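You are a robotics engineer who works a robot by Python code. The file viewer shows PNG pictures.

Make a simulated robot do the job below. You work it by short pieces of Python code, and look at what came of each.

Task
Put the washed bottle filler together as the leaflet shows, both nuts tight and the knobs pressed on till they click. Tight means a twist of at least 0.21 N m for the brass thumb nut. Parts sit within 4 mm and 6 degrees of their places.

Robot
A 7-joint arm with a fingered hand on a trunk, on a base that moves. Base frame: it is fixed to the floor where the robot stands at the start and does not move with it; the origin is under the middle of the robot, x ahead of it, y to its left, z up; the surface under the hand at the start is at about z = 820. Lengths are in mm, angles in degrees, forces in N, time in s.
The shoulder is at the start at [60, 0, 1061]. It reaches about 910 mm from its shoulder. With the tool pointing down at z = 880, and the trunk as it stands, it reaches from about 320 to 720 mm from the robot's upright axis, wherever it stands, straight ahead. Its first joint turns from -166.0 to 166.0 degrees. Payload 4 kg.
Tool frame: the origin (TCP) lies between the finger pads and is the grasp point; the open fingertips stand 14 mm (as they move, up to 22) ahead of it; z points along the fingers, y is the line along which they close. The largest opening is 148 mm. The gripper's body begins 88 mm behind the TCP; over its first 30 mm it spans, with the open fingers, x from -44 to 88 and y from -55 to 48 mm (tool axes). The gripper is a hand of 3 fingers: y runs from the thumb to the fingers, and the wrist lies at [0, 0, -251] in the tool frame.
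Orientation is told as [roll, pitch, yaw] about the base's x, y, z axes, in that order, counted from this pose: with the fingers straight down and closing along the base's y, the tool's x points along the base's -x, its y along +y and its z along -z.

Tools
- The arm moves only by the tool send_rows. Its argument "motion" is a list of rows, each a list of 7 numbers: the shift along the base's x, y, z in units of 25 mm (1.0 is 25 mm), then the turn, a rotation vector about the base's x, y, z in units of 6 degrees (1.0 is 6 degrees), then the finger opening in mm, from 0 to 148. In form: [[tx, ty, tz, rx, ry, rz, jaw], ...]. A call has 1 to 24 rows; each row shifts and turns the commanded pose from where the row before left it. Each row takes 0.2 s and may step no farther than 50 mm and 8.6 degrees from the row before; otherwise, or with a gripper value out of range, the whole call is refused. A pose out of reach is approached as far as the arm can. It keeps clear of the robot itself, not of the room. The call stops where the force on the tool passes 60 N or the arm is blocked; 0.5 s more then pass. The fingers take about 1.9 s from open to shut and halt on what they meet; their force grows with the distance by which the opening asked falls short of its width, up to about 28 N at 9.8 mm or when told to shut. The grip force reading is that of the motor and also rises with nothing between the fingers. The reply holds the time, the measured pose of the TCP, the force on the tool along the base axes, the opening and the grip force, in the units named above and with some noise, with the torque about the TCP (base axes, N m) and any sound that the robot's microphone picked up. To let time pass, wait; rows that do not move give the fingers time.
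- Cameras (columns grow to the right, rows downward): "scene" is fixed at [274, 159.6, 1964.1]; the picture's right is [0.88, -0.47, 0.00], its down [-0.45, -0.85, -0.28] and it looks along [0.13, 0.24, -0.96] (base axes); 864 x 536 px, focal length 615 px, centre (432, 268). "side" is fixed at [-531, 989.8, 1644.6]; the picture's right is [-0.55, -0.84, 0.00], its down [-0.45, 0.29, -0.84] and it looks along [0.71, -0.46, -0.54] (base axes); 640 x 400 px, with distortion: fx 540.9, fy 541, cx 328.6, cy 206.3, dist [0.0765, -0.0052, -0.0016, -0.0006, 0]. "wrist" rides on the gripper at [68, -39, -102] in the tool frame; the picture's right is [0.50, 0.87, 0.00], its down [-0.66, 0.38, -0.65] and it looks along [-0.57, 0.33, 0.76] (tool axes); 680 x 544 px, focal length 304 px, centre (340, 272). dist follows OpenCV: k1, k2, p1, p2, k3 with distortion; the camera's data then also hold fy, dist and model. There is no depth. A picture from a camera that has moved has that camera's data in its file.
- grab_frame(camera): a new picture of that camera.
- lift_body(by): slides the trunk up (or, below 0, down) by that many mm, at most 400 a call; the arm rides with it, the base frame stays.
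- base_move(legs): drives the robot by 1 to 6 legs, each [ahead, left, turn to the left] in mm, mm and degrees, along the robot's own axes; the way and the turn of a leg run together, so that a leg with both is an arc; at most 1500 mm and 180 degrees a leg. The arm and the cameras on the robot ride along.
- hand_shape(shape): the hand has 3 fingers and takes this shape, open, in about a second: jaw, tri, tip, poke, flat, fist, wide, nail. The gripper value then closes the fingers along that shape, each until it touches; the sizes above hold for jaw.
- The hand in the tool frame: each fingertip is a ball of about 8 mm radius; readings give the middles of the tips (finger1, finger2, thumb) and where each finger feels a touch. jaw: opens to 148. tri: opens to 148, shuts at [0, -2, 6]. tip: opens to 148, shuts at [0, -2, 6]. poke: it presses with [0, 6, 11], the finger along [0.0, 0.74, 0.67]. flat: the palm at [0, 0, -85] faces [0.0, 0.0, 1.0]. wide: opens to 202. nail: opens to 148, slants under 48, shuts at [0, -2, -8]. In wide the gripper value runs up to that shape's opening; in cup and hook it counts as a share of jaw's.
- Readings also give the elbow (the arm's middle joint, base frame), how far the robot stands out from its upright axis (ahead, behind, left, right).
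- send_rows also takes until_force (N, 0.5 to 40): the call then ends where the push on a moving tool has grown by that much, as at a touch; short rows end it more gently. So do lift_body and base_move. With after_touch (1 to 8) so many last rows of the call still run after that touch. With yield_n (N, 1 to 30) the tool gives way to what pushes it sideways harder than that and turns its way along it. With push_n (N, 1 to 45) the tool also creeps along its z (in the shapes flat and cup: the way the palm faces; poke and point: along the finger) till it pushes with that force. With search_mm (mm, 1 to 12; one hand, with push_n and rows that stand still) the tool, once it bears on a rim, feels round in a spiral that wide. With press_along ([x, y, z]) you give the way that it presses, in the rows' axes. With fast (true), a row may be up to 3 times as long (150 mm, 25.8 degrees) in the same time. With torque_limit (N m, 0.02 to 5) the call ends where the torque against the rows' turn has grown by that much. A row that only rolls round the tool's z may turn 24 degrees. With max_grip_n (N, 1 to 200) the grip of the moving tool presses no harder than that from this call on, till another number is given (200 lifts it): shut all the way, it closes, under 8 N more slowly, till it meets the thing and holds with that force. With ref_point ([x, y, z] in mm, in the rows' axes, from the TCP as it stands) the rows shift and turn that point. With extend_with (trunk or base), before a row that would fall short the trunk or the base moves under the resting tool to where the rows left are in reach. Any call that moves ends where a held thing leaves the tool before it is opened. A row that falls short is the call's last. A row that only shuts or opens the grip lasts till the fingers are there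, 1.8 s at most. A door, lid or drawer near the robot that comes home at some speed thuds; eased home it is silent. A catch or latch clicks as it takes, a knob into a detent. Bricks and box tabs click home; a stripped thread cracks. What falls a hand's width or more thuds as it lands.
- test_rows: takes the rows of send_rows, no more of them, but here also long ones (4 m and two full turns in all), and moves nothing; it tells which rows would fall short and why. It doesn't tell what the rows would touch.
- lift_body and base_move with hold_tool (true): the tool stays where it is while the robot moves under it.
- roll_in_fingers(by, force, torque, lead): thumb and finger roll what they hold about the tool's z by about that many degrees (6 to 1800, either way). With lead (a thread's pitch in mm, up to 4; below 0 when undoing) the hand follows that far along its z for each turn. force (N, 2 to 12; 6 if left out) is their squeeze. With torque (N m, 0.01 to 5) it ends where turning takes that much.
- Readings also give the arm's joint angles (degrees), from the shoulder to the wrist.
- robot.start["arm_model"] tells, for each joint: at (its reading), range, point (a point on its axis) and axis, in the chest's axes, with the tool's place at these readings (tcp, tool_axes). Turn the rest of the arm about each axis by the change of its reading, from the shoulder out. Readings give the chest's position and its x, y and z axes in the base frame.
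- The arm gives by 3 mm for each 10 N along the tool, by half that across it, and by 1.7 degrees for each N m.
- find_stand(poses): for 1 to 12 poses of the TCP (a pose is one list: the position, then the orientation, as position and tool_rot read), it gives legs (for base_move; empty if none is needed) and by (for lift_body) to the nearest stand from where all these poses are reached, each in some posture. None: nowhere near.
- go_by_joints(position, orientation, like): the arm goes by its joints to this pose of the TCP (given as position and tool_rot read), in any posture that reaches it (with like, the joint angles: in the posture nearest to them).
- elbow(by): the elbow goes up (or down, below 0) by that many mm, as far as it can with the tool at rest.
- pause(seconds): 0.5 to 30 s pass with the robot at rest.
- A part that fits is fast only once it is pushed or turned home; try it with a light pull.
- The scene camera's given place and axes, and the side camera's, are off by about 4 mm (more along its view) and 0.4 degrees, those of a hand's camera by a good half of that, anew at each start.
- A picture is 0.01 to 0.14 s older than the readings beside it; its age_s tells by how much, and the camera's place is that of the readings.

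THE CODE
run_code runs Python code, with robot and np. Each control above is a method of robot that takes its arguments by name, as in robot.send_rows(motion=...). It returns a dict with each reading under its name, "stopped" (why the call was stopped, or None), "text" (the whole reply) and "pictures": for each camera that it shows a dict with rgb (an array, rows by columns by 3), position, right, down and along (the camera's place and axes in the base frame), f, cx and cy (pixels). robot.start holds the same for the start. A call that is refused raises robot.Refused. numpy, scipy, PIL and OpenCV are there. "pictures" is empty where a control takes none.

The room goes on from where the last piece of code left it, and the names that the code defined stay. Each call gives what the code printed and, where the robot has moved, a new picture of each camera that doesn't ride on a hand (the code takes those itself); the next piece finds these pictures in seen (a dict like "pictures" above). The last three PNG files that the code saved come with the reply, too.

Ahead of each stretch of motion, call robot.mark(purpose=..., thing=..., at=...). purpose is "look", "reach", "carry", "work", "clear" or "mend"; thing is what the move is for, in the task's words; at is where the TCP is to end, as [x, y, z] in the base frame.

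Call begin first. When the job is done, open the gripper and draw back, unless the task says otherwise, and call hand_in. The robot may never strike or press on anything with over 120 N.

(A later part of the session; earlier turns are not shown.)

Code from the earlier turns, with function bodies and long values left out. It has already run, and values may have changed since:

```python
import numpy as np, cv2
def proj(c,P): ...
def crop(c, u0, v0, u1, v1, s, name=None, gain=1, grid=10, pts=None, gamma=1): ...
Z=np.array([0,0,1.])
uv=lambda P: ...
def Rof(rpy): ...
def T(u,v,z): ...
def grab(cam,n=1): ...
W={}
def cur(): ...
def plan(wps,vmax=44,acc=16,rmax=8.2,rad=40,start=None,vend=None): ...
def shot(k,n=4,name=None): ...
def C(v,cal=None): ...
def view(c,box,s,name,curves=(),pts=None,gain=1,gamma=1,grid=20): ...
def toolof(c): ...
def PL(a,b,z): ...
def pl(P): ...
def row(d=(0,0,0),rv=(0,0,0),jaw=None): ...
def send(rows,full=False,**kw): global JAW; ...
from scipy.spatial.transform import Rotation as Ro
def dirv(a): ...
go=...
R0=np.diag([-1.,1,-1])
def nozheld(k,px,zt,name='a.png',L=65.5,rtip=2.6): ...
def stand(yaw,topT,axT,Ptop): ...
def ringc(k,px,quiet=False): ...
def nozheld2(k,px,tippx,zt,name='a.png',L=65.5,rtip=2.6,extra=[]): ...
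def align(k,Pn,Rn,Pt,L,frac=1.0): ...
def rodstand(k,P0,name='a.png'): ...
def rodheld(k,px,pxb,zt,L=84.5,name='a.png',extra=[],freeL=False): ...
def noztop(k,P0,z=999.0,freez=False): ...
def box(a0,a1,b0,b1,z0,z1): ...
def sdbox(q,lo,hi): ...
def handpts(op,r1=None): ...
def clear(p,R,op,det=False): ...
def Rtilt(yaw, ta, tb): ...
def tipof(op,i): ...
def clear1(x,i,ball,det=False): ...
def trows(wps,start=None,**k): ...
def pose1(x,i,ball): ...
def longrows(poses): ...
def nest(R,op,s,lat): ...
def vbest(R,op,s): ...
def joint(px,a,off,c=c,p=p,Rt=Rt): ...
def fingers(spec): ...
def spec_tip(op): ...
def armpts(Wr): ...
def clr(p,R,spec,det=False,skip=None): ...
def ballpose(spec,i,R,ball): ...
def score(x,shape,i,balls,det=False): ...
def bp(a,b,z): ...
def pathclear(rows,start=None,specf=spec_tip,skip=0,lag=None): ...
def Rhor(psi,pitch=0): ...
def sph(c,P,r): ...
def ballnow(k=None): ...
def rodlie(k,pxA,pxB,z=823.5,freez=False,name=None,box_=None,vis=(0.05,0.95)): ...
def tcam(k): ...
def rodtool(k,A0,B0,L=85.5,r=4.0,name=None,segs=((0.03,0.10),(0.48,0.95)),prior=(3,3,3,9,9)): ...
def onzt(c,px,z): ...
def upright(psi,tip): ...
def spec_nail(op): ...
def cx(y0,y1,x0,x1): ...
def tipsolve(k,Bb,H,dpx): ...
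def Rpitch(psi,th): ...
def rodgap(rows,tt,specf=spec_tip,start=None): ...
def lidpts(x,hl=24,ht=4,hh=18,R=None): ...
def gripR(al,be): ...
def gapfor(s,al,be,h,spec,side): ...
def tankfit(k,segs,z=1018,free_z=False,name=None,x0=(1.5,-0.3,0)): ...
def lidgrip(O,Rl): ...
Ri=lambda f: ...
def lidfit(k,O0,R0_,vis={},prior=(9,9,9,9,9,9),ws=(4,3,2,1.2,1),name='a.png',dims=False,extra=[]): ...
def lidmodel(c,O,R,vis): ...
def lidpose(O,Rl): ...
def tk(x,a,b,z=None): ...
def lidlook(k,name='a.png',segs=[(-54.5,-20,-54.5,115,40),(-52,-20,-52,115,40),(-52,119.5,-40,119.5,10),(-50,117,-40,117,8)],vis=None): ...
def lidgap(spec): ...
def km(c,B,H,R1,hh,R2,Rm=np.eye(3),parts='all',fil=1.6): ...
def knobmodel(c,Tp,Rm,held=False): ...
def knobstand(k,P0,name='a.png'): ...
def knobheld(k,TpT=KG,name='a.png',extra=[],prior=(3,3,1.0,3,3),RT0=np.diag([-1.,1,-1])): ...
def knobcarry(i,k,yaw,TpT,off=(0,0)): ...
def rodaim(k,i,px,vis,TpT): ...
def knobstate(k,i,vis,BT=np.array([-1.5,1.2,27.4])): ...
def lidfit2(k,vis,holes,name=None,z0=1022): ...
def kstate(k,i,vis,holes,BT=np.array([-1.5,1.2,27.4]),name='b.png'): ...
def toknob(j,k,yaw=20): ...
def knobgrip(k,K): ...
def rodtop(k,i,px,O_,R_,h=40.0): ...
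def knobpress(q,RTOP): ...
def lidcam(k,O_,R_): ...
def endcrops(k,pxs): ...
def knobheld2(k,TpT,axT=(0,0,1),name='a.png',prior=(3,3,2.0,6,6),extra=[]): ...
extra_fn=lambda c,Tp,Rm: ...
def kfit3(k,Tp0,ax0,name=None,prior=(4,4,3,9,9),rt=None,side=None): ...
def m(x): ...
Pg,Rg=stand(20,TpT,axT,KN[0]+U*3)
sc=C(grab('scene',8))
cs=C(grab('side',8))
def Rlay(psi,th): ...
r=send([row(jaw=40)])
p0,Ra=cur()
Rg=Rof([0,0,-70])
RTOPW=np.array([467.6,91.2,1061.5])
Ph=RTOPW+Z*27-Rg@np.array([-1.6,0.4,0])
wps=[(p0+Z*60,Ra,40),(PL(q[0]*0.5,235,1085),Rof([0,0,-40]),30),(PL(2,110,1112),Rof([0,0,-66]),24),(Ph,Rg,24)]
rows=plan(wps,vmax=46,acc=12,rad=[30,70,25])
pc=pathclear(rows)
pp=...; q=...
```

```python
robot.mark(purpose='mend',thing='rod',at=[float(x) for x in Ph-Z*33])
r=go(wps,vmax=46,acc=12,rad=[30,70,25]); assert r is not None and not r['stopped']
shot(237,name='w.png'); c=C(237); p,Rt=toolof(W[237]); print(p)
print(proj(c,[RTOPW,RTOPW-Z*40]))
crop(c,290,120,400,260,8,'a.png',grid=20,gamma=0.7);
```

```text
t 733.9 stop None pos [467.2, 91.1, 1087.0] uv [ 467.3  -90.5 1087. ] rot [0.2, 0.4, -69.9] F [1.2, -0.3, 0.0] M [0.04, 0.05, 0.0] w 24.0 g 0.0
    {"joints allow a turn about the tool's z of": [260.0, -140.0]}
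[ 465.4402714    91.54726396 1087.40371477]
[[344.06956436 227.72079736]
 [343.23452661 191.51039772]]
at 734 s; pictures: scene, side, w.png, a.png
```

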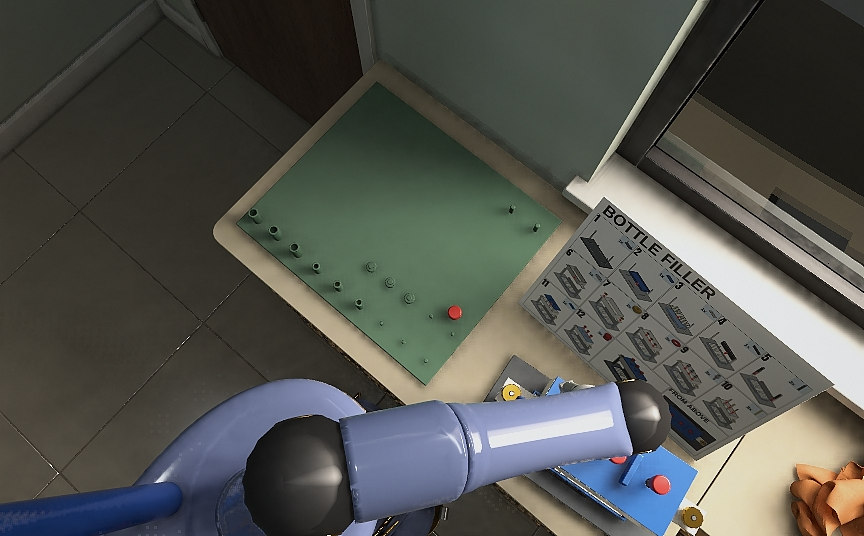

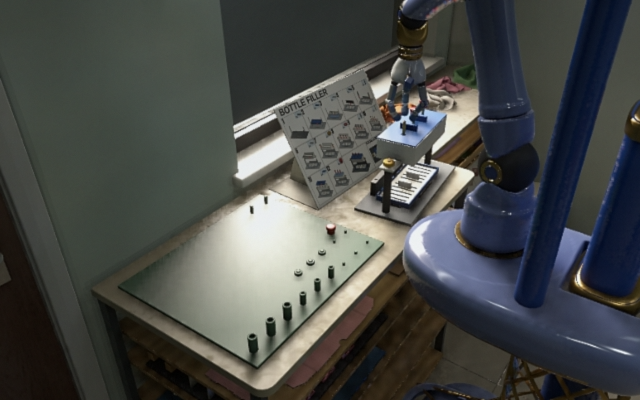

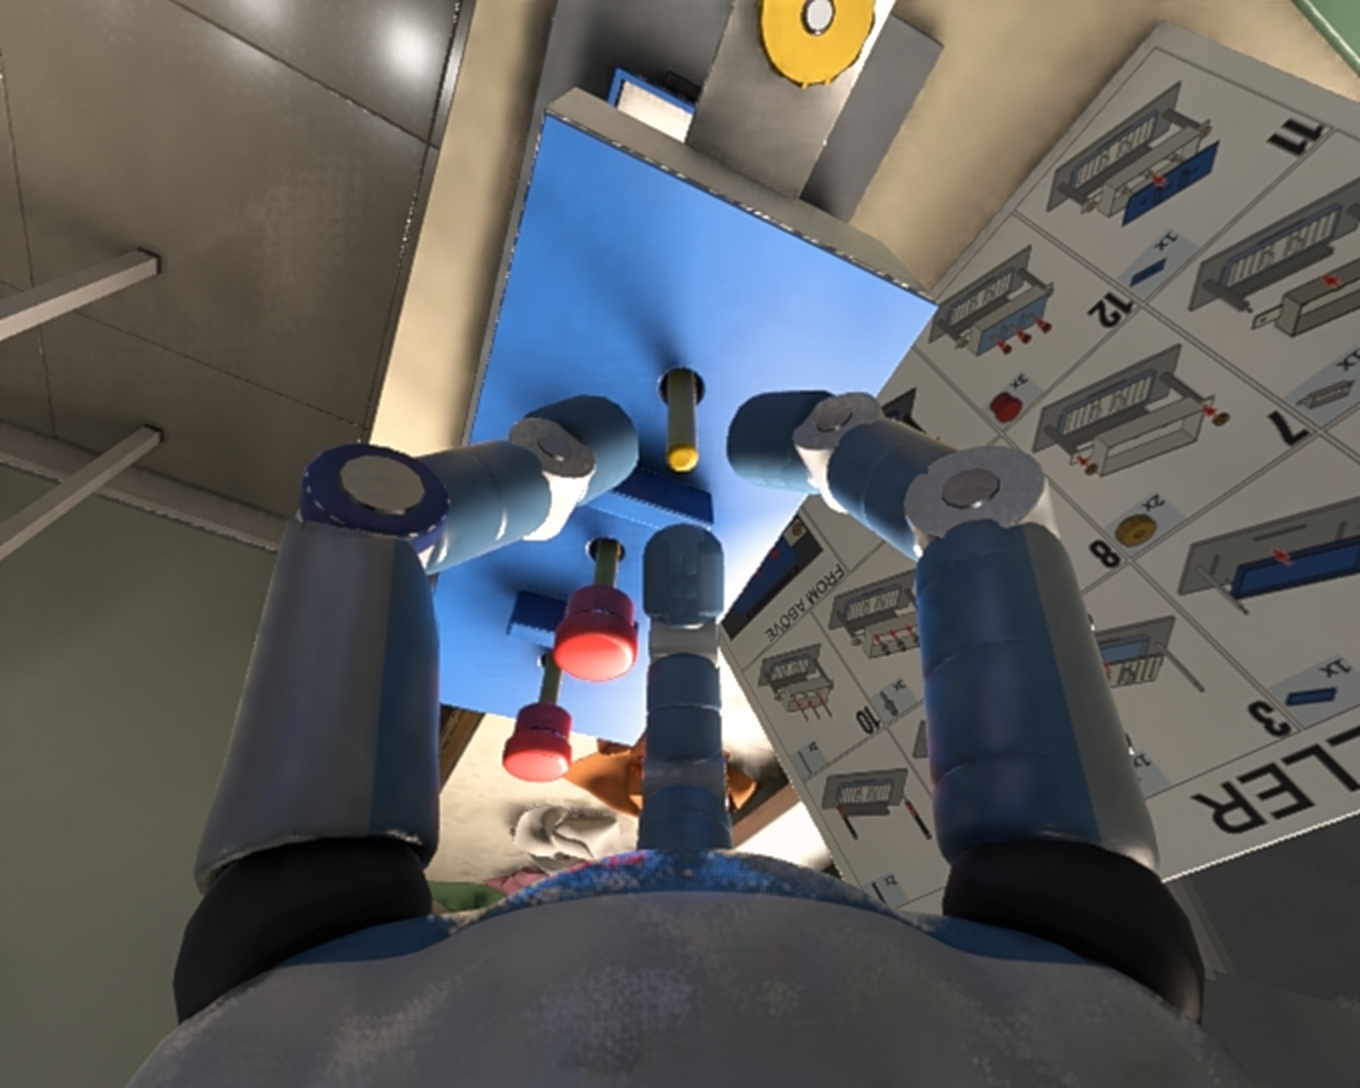

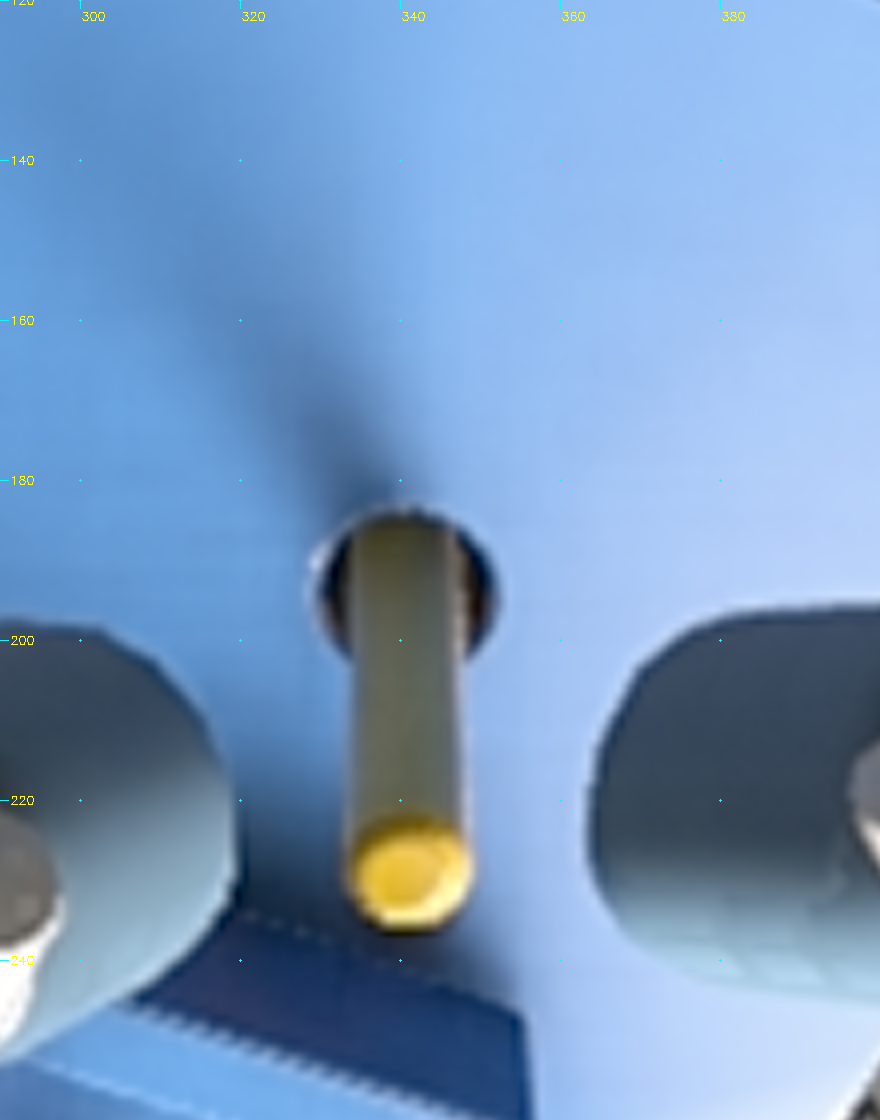

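```python
VL3={'front':[(15,115)],'back':[(75,115)],'right':[],'left':[(-50,50)]}
O_,R_=lidfit2(237,VL3,(1,),name='b.png'); Hh=O_+R_@np.array([0,70,0]); print(pl(O_),Hh)
RTOP,Hh=rodtop(237,0,(341,229.5),O_,R_,h=40.4); Ptop=Hh+R_@RTOP; print('tool',Rt.T@(Ptop-p))
d=Ptop-(p+Rt@np.array([-1.6,0.4,-6.5])); print(d); assert np.linalg.norm(d[:2])<4
p0,_=cur()
r=go([(p0+[d[0],d[1],d[2]*0.4],None,None),(p0+d,None,20)],vmax=14,acc=5,rad=5); assert r is not None and not r['stopped']
shot(238); crop(C(238),290,150,400,290,8,'a.png',grid=20,gamma=0.7);
```

```text
fit [ 4.99300e+02  2.69100e+01  1.02292e+03  2.10000e-01 -7.00000e-02 -1.80000e-01 -8.00000e-02  6.73000e+00] inl 75/76 med 0.07
[-1.20000e-01 -1.59000e+00  1.02292e+03] [ 467.71944683   89.37774392 1023.11010352]
fit [467.22  89.8  466.55  89.58   3.58] inl 40/40 med 0.09
rod top rel. hole [-0.14254407  0.71630588 40.39872111]
tool [-2.36383904  1.0556965  23.88333757]
[  0.84772105  -0.34941355 -30.38617892]
t 735.2 stop None pos [468.2, 92.1, 1056.7] uv [ 468.6  -90.  1056.7] rot [0.2, 0.3, -69.9] F [0.1, 0.1, -0.4] M [0.01, 0.0, 0.0] w 20.4 g 0.0
    {"joints allow a turn about the tool's z of": [260.0, -140.0]}
at 735 s; pictures: scene, side, b.png, a.png
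```

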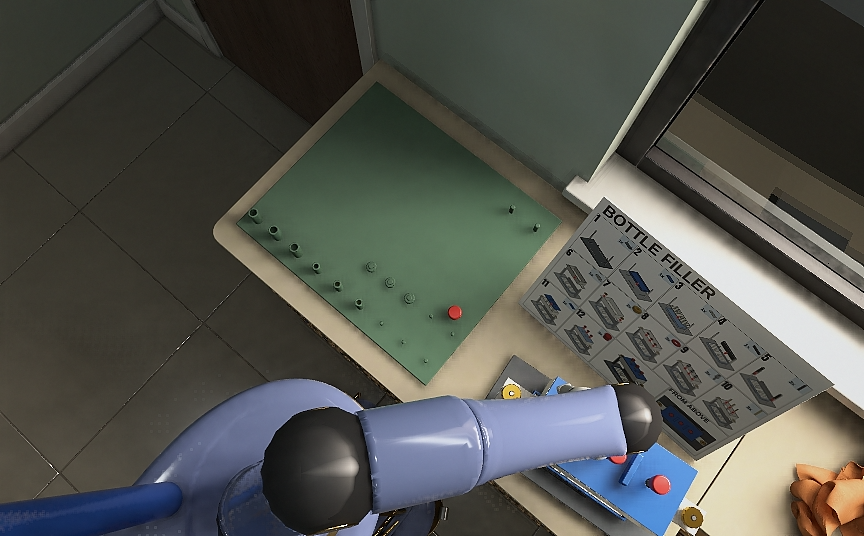

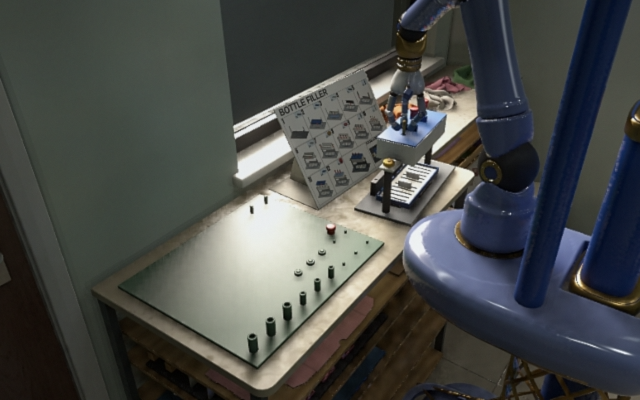

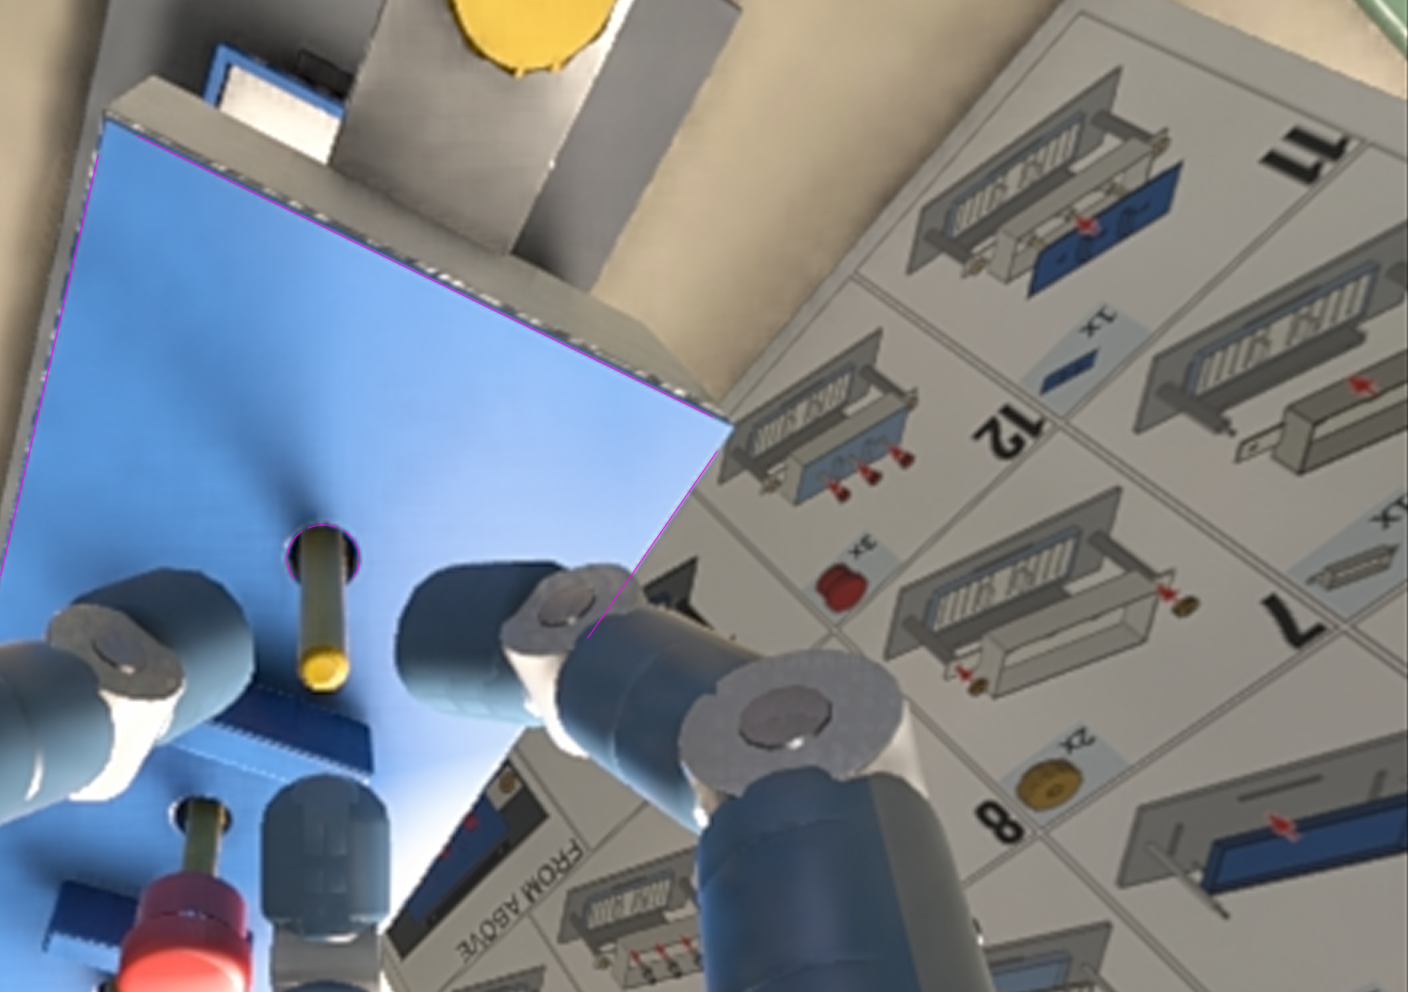

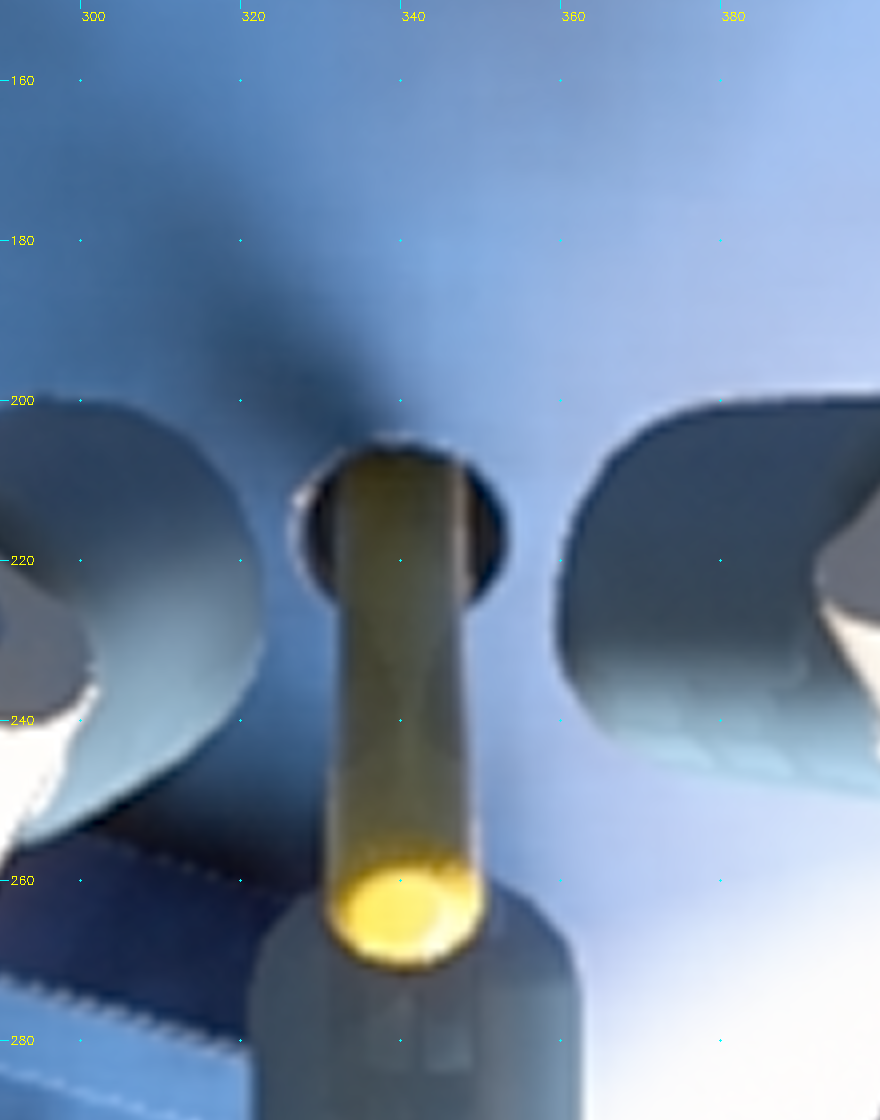

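```python
r=send([row((0,0,-2),jaw=16),row(jaw=0),row()],max_grip_n=8); print(r['fingertips'])
robot.mark(purpose='mend',thing='rod',at=[float(x) for x in cur()[0]+Z*72])
r=send([row((0,0,z)) for z in (4,9,13,16,16,10,4)]); print(r['fingertips'])
shot(239,name='w.png'); crop(C(239),290,150,400,290,8,'b.png',grid=20,gamma=0.7);
```

```text
t 736.7 stop None pos [468.7, 90.6, 1054.9] uv [ 468.5  -91.6 1054.9] rot [0.2, 0.3, -69.9] F [0.8, -0.7, 0.7] M [-0.01, 0.02, 0.03] w 7.3 g 8.1
    {'mean force': [0.17, -0.12, -0.39], 'touch': [[2.2, 1.3, 4.9], [-2.2, 0.5, 5.4], [0.3, -5.6, 4.9]], "joints allow a turn about the tool's z of": [260.0, -140.0]}
[[7.9, 4.4, 4.6], [-7.8, 3.7, 5.5], [0.0, -11.2, 4.5]]
t 738.7 stop None pos [469.1, 90.8, 1126.4] uv [ 469.   -91.5 1126.4] rot [0.3, 0.3, -69.9] F [0.1, -0.1, 1.0] M [0.01, -0.04, 0.02] w 7.3 g 7.8
    {'touch': [[2.6, 1.0, 4.9], [-2.7, 0.5, 5.2], [-0.2, -5.2, 4.6]], "joints allow a turn about the tool's z of": [260.0, -140.0]}
[[7.9, 4.4, 4.6], [-7.8, 3.7, 5.5], [0.0, -11.2, 4.5]]
at 739 s; pictures: scene, side, w.png, b.png
```

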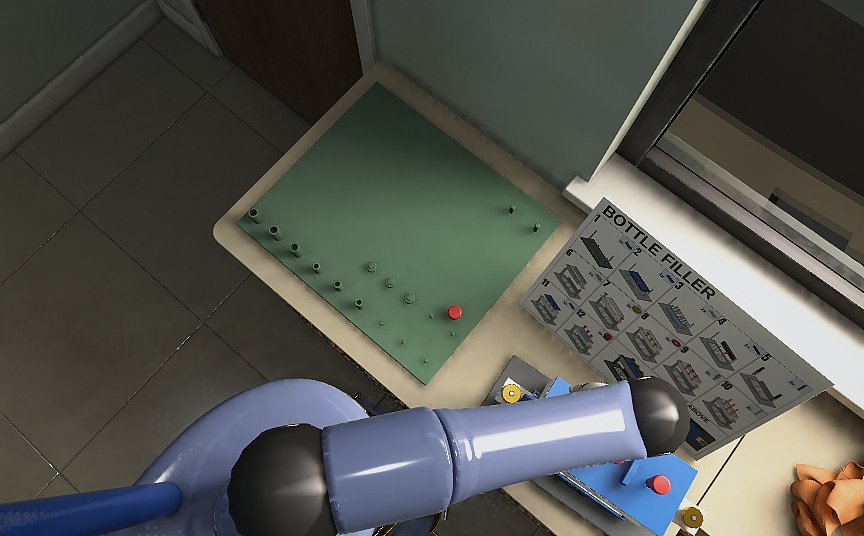

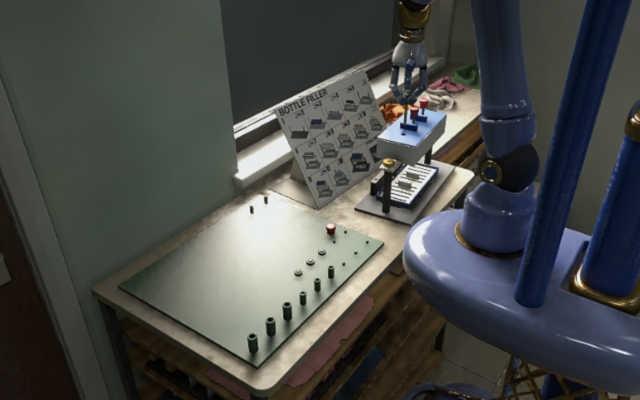

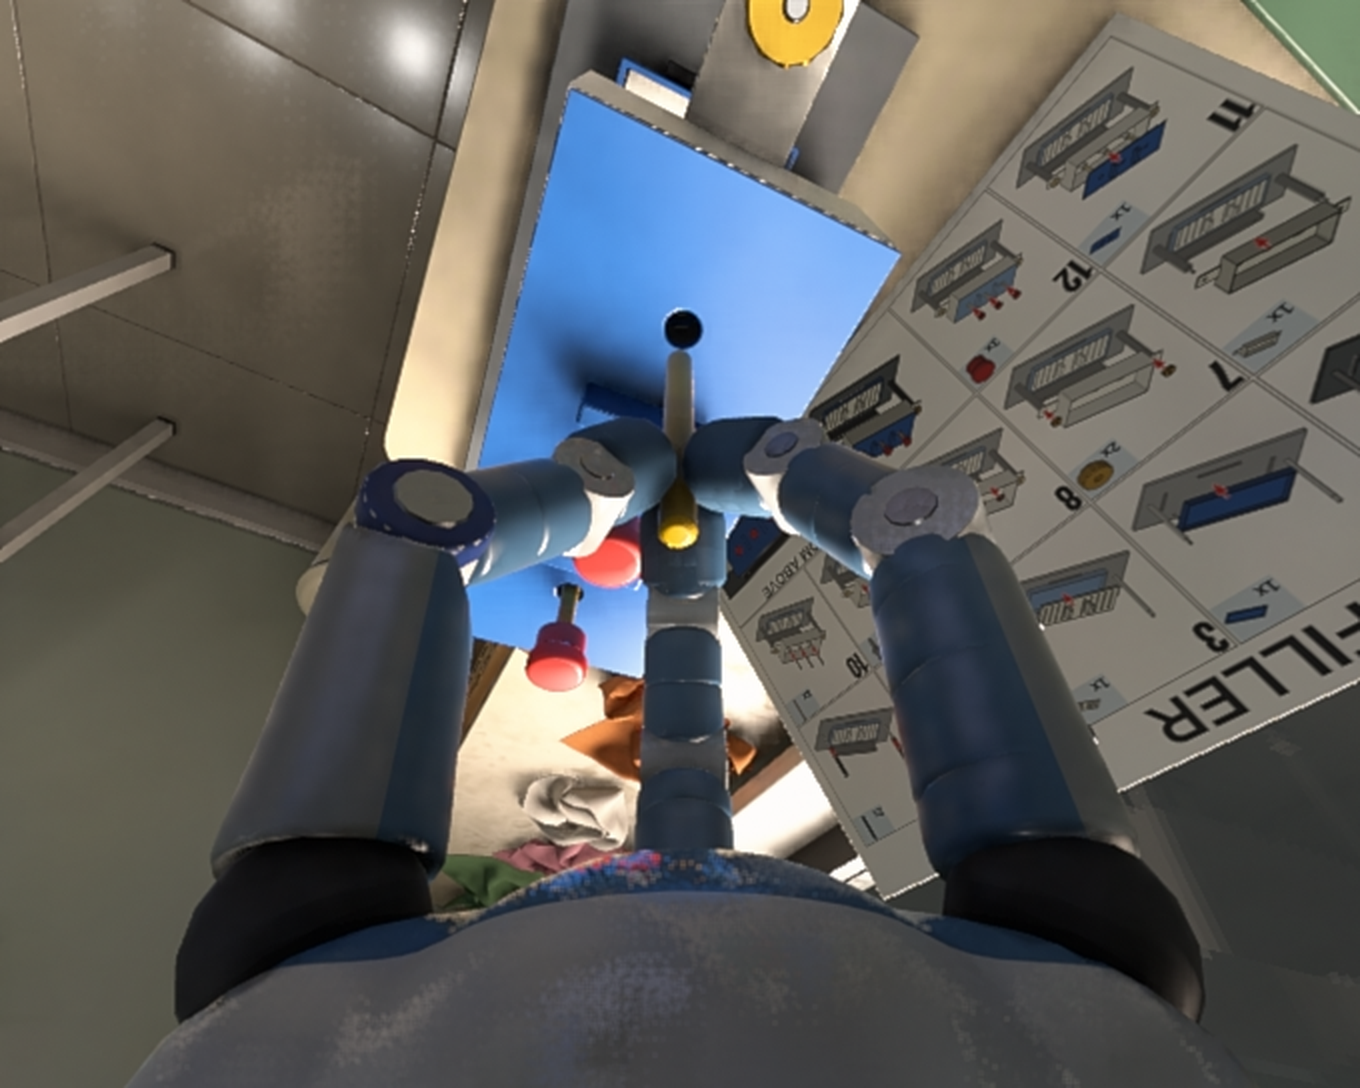

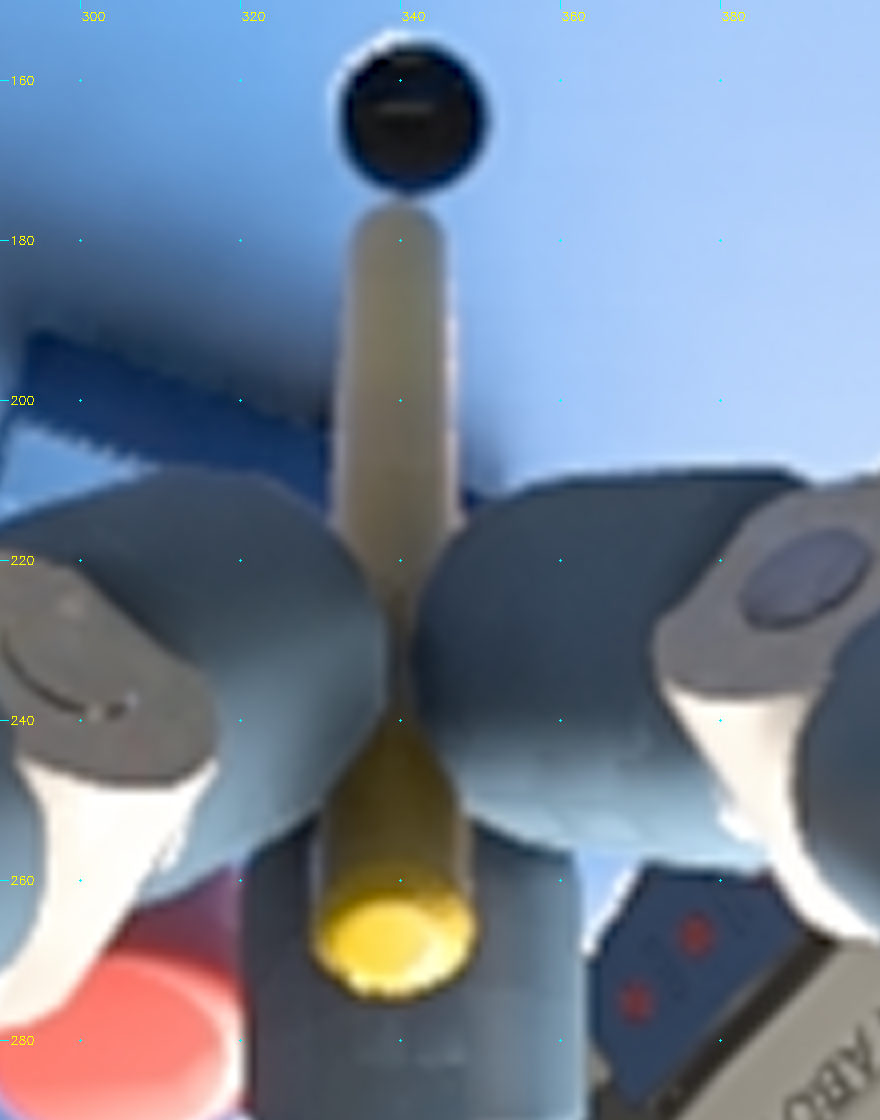

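```python
Pn,Rn=rodheld(239,(339.3,267.5),(339.8,175),-6.5,L=85.5,name='a.png')
p,Rt=toolof(W[239]); topT=Rt.T@(Pn-p); axT=Rt.T@-Rn[:,2]; tipT=topT+85.5*axT; print(topT,axT,tipT)
PSI=56; TIP=T(628,425,828.5)
def layp(th,tip): R=Rlay(PSI,th); return tip-R@tipT,R
p0,Ra=cur()
e=dirv(PSI+22)
w1=(PL(15,230,1125),Ra,None)
w2=(*layp(80,TIP-e*45+Z*55),None)
w3=(*layp(52,TIP-e*10+Z*18),None)
w4=(*layp(21,TIP+Z*6),None)
wps=[w1,w2,w3,w4]
rows=plan(wps,vmax=40,acc=10,rad=[70,40,25]); pc=pathclear(rows,specf=spec_tip,lag=8); print(len(rows))
pp,RR=cur()
for q,c_ in zip(rows,pc):
    pp=pp+25*np.array(q[:3]); RR=Ro.from_rotvec(np.radians(6*np.array(q[3:6]))).as_matrix()@RR
    print(uv(pp).round(0),'tip',uv(pp+RR@tipT).round(0),pl(pp+RR@tipT).round(0),'wrist',uv(pp-251*RR[:,2]).round(0),round(np.degrees(np.arcsin(-RR[2,2]))),c_)
print(robot.test_rows(motion=rows[:24])['text'])
```

```text
fit [4.66590e+02 8.80700e+01 1.13508e+03 2.40000e-01 2.00000e-02] inl 54/62 med 0.15
top [-1.96763111 -0.50566296 -6.50517382] axis(tool) [ 0.00225873 -0.00174183  0.99999593] tip [ 466.54979465   88.43335592 1049.58295948] tilt [0.24453905 0.02406858]
[-1.96763111 -0.50566296 -6.50517382] [ 0.00225873 -0.00174183  0.99999593] [-1.77450932 -0.65458941 78.99447837]
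24
[ 469.  -85. 1126.] tip [ 469.  -86. 1047.] [   2.   75. 1047.] wrist [ 468.  -86. 1377.] 90 ('rods', 49.0)
[ 469.  -68. 1126.] tip [ 468.  -70. 1047.] [   3.   91. 1047.] wrist [ 467.  -69. 1377.] 90 ('rods', 49.1)
[ 469.  -42. 1126.] tip [ 468.  -43. 1047.] [   6.  117. 1047.] wrist [ 467.  -43. 1377.] 90 ('rods', 56.9)
[ 468.   -6. 1126.] tip [ 468.   -7. 1047.] [   8.  153. 1047.] wrist [ 467.   -7. 1377.] 90 ('rods', 79.9)
[ 470.   33. 1124.] tip [ 469.   32. 1044.] [  13.  192. 1045.] wrist [ 468.   31. 1374.] 89 ('tank', 106.5)
[ 475.   71. 1116.] tip [ 475.   70. 1037.] [  22.  230. 1037.] wrist [ 472.   68. 1367.] 89 ('post', 115.1)
[ 484.  107. 1104.] tip [ 485.  107. 1025.] [  35.  265. 1025.] wrist [ 480.  101. 1355.] 88 ('post', 120.9)
[ 497.  140. 1088.] tip [ 498.  141. 1009.] [  51.  298. 1009.] wrist [ 490.  130. 1339.] 87 ('post', 132.9)
[ 510.  172. 1071.] tip [512. 174. 992.] [ 68. 330. 992.] wrist [ 502.  159. 1321.] 86 ('post', 149.4)
[ 524.  204. 1054.] tip [527. 208. 975.] [ 86. 362. 975.] wrist [ 512.  188. 1304.] 85 ('post', 170.9)
[ 537.  237. 1036.] tip [541. 242. 958.] [103. 395. 958.] wrist [ 524.  216. 1286.] 84 ('post', 193.5)
[ 551.  269. 1019.] tip [555. 275. 941.] [120. 427. 941.] wrist [ 535.  245. 1269.] 83 ('table', 185.9)
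[ 564.  302. 1002.] tip [569. 308. 924.] [137. 459. 924.] wrist [ 546.  274. 1251.] 82 ('table', 168.7)
[578. 334. 985.] tip [583. 342. 907.] [154. 491. 907.] wrist [ 556.  303. 1233.] 81 ('table', 151.4)
[590. 365. 965.] tip [598. 376. 887.] [172. 524. 887.] wrist [ 562.  323. 1211.] 79 ('table', 131.4)
[595. 377. 945.] tip [609. 397. 870.] [184. 544. 870.] wrist [ 549.  308. 1181.] 71 ('table', 110.4)
[596. 378. 930.] tip [616. 406. 858.] [191. 552. 859.] wrist [ 531.  282. 1152.] 63 ('table', 95.0)
[595. 377. 916.] tip [620. 413. 850.] [197. 559. 850.] wrist [ 514.  256. 1120.] 55 ('table', 81.0)
[594. 375. 902.] tip [624. 419. 844.] [201. 564. 844.] wrist [ 497.  232. 1085.] 47 ('table', 68.2)
[592. 372. 890.] tip [626. 422. 840.] [203. 567. 840.] wrist [ 482.  209. 1047.] 39 ('table', 56.3)
[590. 369. 880.] tip [627. 424. 837.] [205. 569. 837.] wrist [ 470.  191. 1009.] 31 ('table', 46.0)
[588. 367. 872.] tip [628. 425. 836.] [205. 570. 836.] wrist [462. 179. 981.] 26 ('table', 37.3)
[587. 365. 867.] tip [628. 425. 835.] [205. 570. 835.] wrist [458. 173. 962.] 22 ('table', 31.7)
[587. 365. 864.] tip [628. 425. 834.] [205. 570. 834.] wrist [456. 170. 954.] 21 ('table', 29.4)
every row is in reach
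fingertips at the last pose, as now bent (base frame): [[407.0, 566.0, 872.0], [414.0, 559.0, 859.0], [397.0, 562.0, 858.0]]
at 739 s; pictures: scene, side, a.png
```

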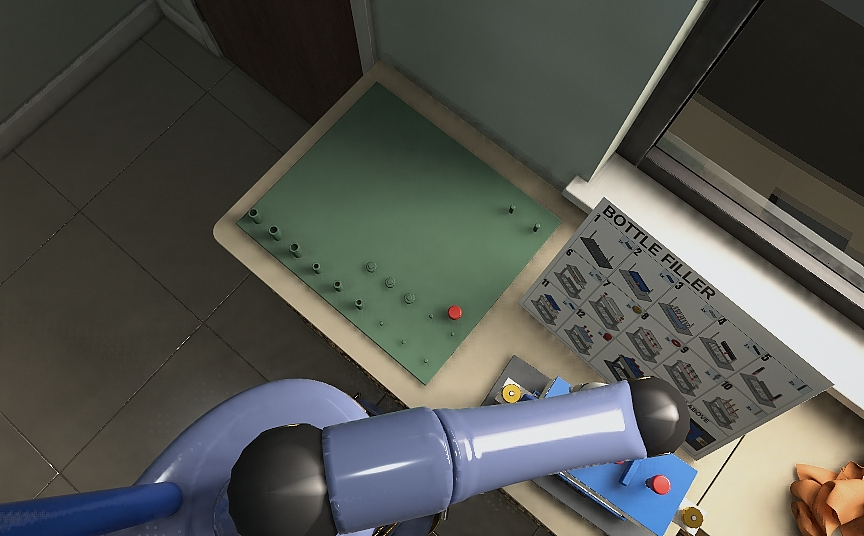

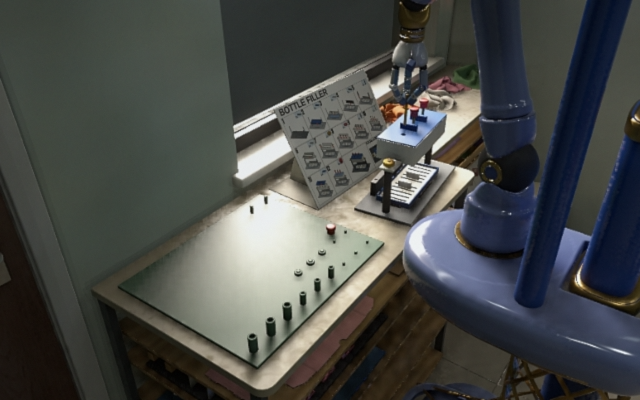

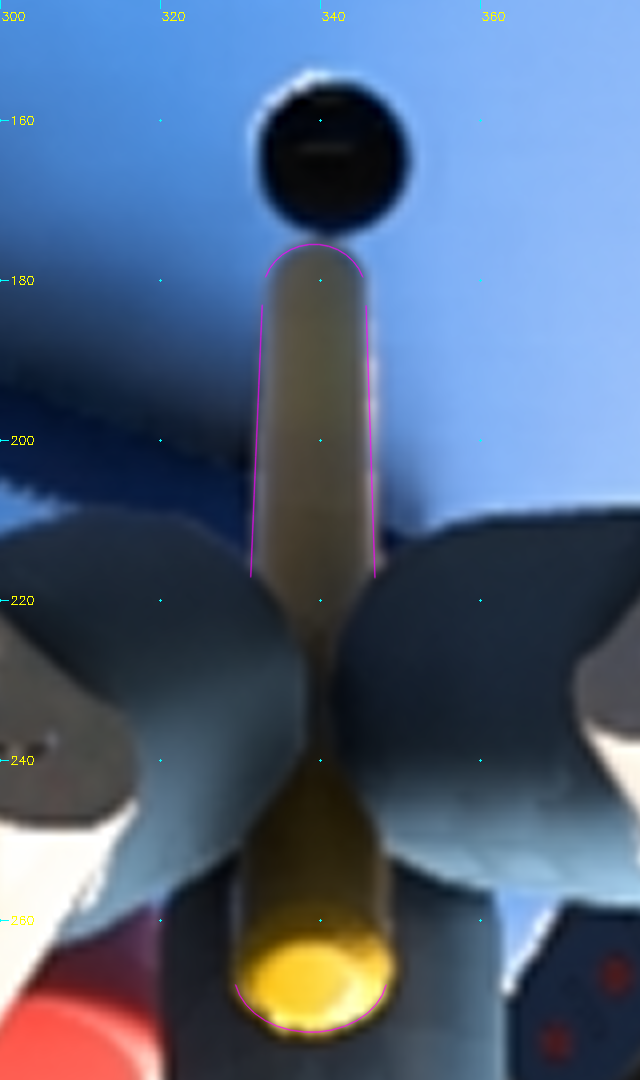

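```python
robot.mark(purpose='mend',thing='rod',at=[float(x) for x in w4[0]-Z*10])
r=go(wps,vmax=40,acc=10,rad=[70,40,25]); assert r is not None
print(r['fingertips'],r['joint angles'] if 'joint angles' in r else '')
shot(240,name='w.png'); c=C(240); p,Rt=toolof(W[240])
view(c,(280,140,400,290),7,'a.png',[np.linspace(p+Rt@topT,p+Rt@tipT,20)],gamma=0.7)
cs=C(grab('side',6)); u,v=proj(cs,[p])[0]; crop(cs,u-50,v-40,u+40,v+30,12,'b.png',grid=10,pts=np.array([p+Rt@topT,p+Rt@tipT,np.r_[(p+Rt@tipT)[:2],824.5]]));
```

```text
t 744.9 stop stopped in row 24: the arm was blocked; the commanded pose is now the measured one pos [398.3, 566.4, 879.7] uv [581.5 376.  879.7] rot [50.4, 52.8, -45.4] F [0.2, 0.4, 0.5] M [0.01, 0.02, 0.01] w 7.3 g 8.3
    {'touch': [[1.7, 1.4, 4.3], [-3.2, 0.9, 4.8], [0.1, -6.6, 5.5]], "joints allow a turn about the tool's z of": [270.0, -310.0], 'the forearm leant on something, up to 103 N': '', 'hardest press of base, trunk or arm so far': '44 N', 'stops so far': 1, 'stopped in row 24': 'the arm was blocked; the commanded pose is now the measured one'}
[[7.4, 3.9, 4.1], [-7.8, 3.7, 5.5], [0.0, -11.2, 4.5]] [53.1, 93.9, 61.0, 124.5, -12.1, -18.7, -31.3]
at 745 s; hardest press of base, trunk or arm so far: 44 N; pictures: scene, side, w.png, a.png, b.png
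```

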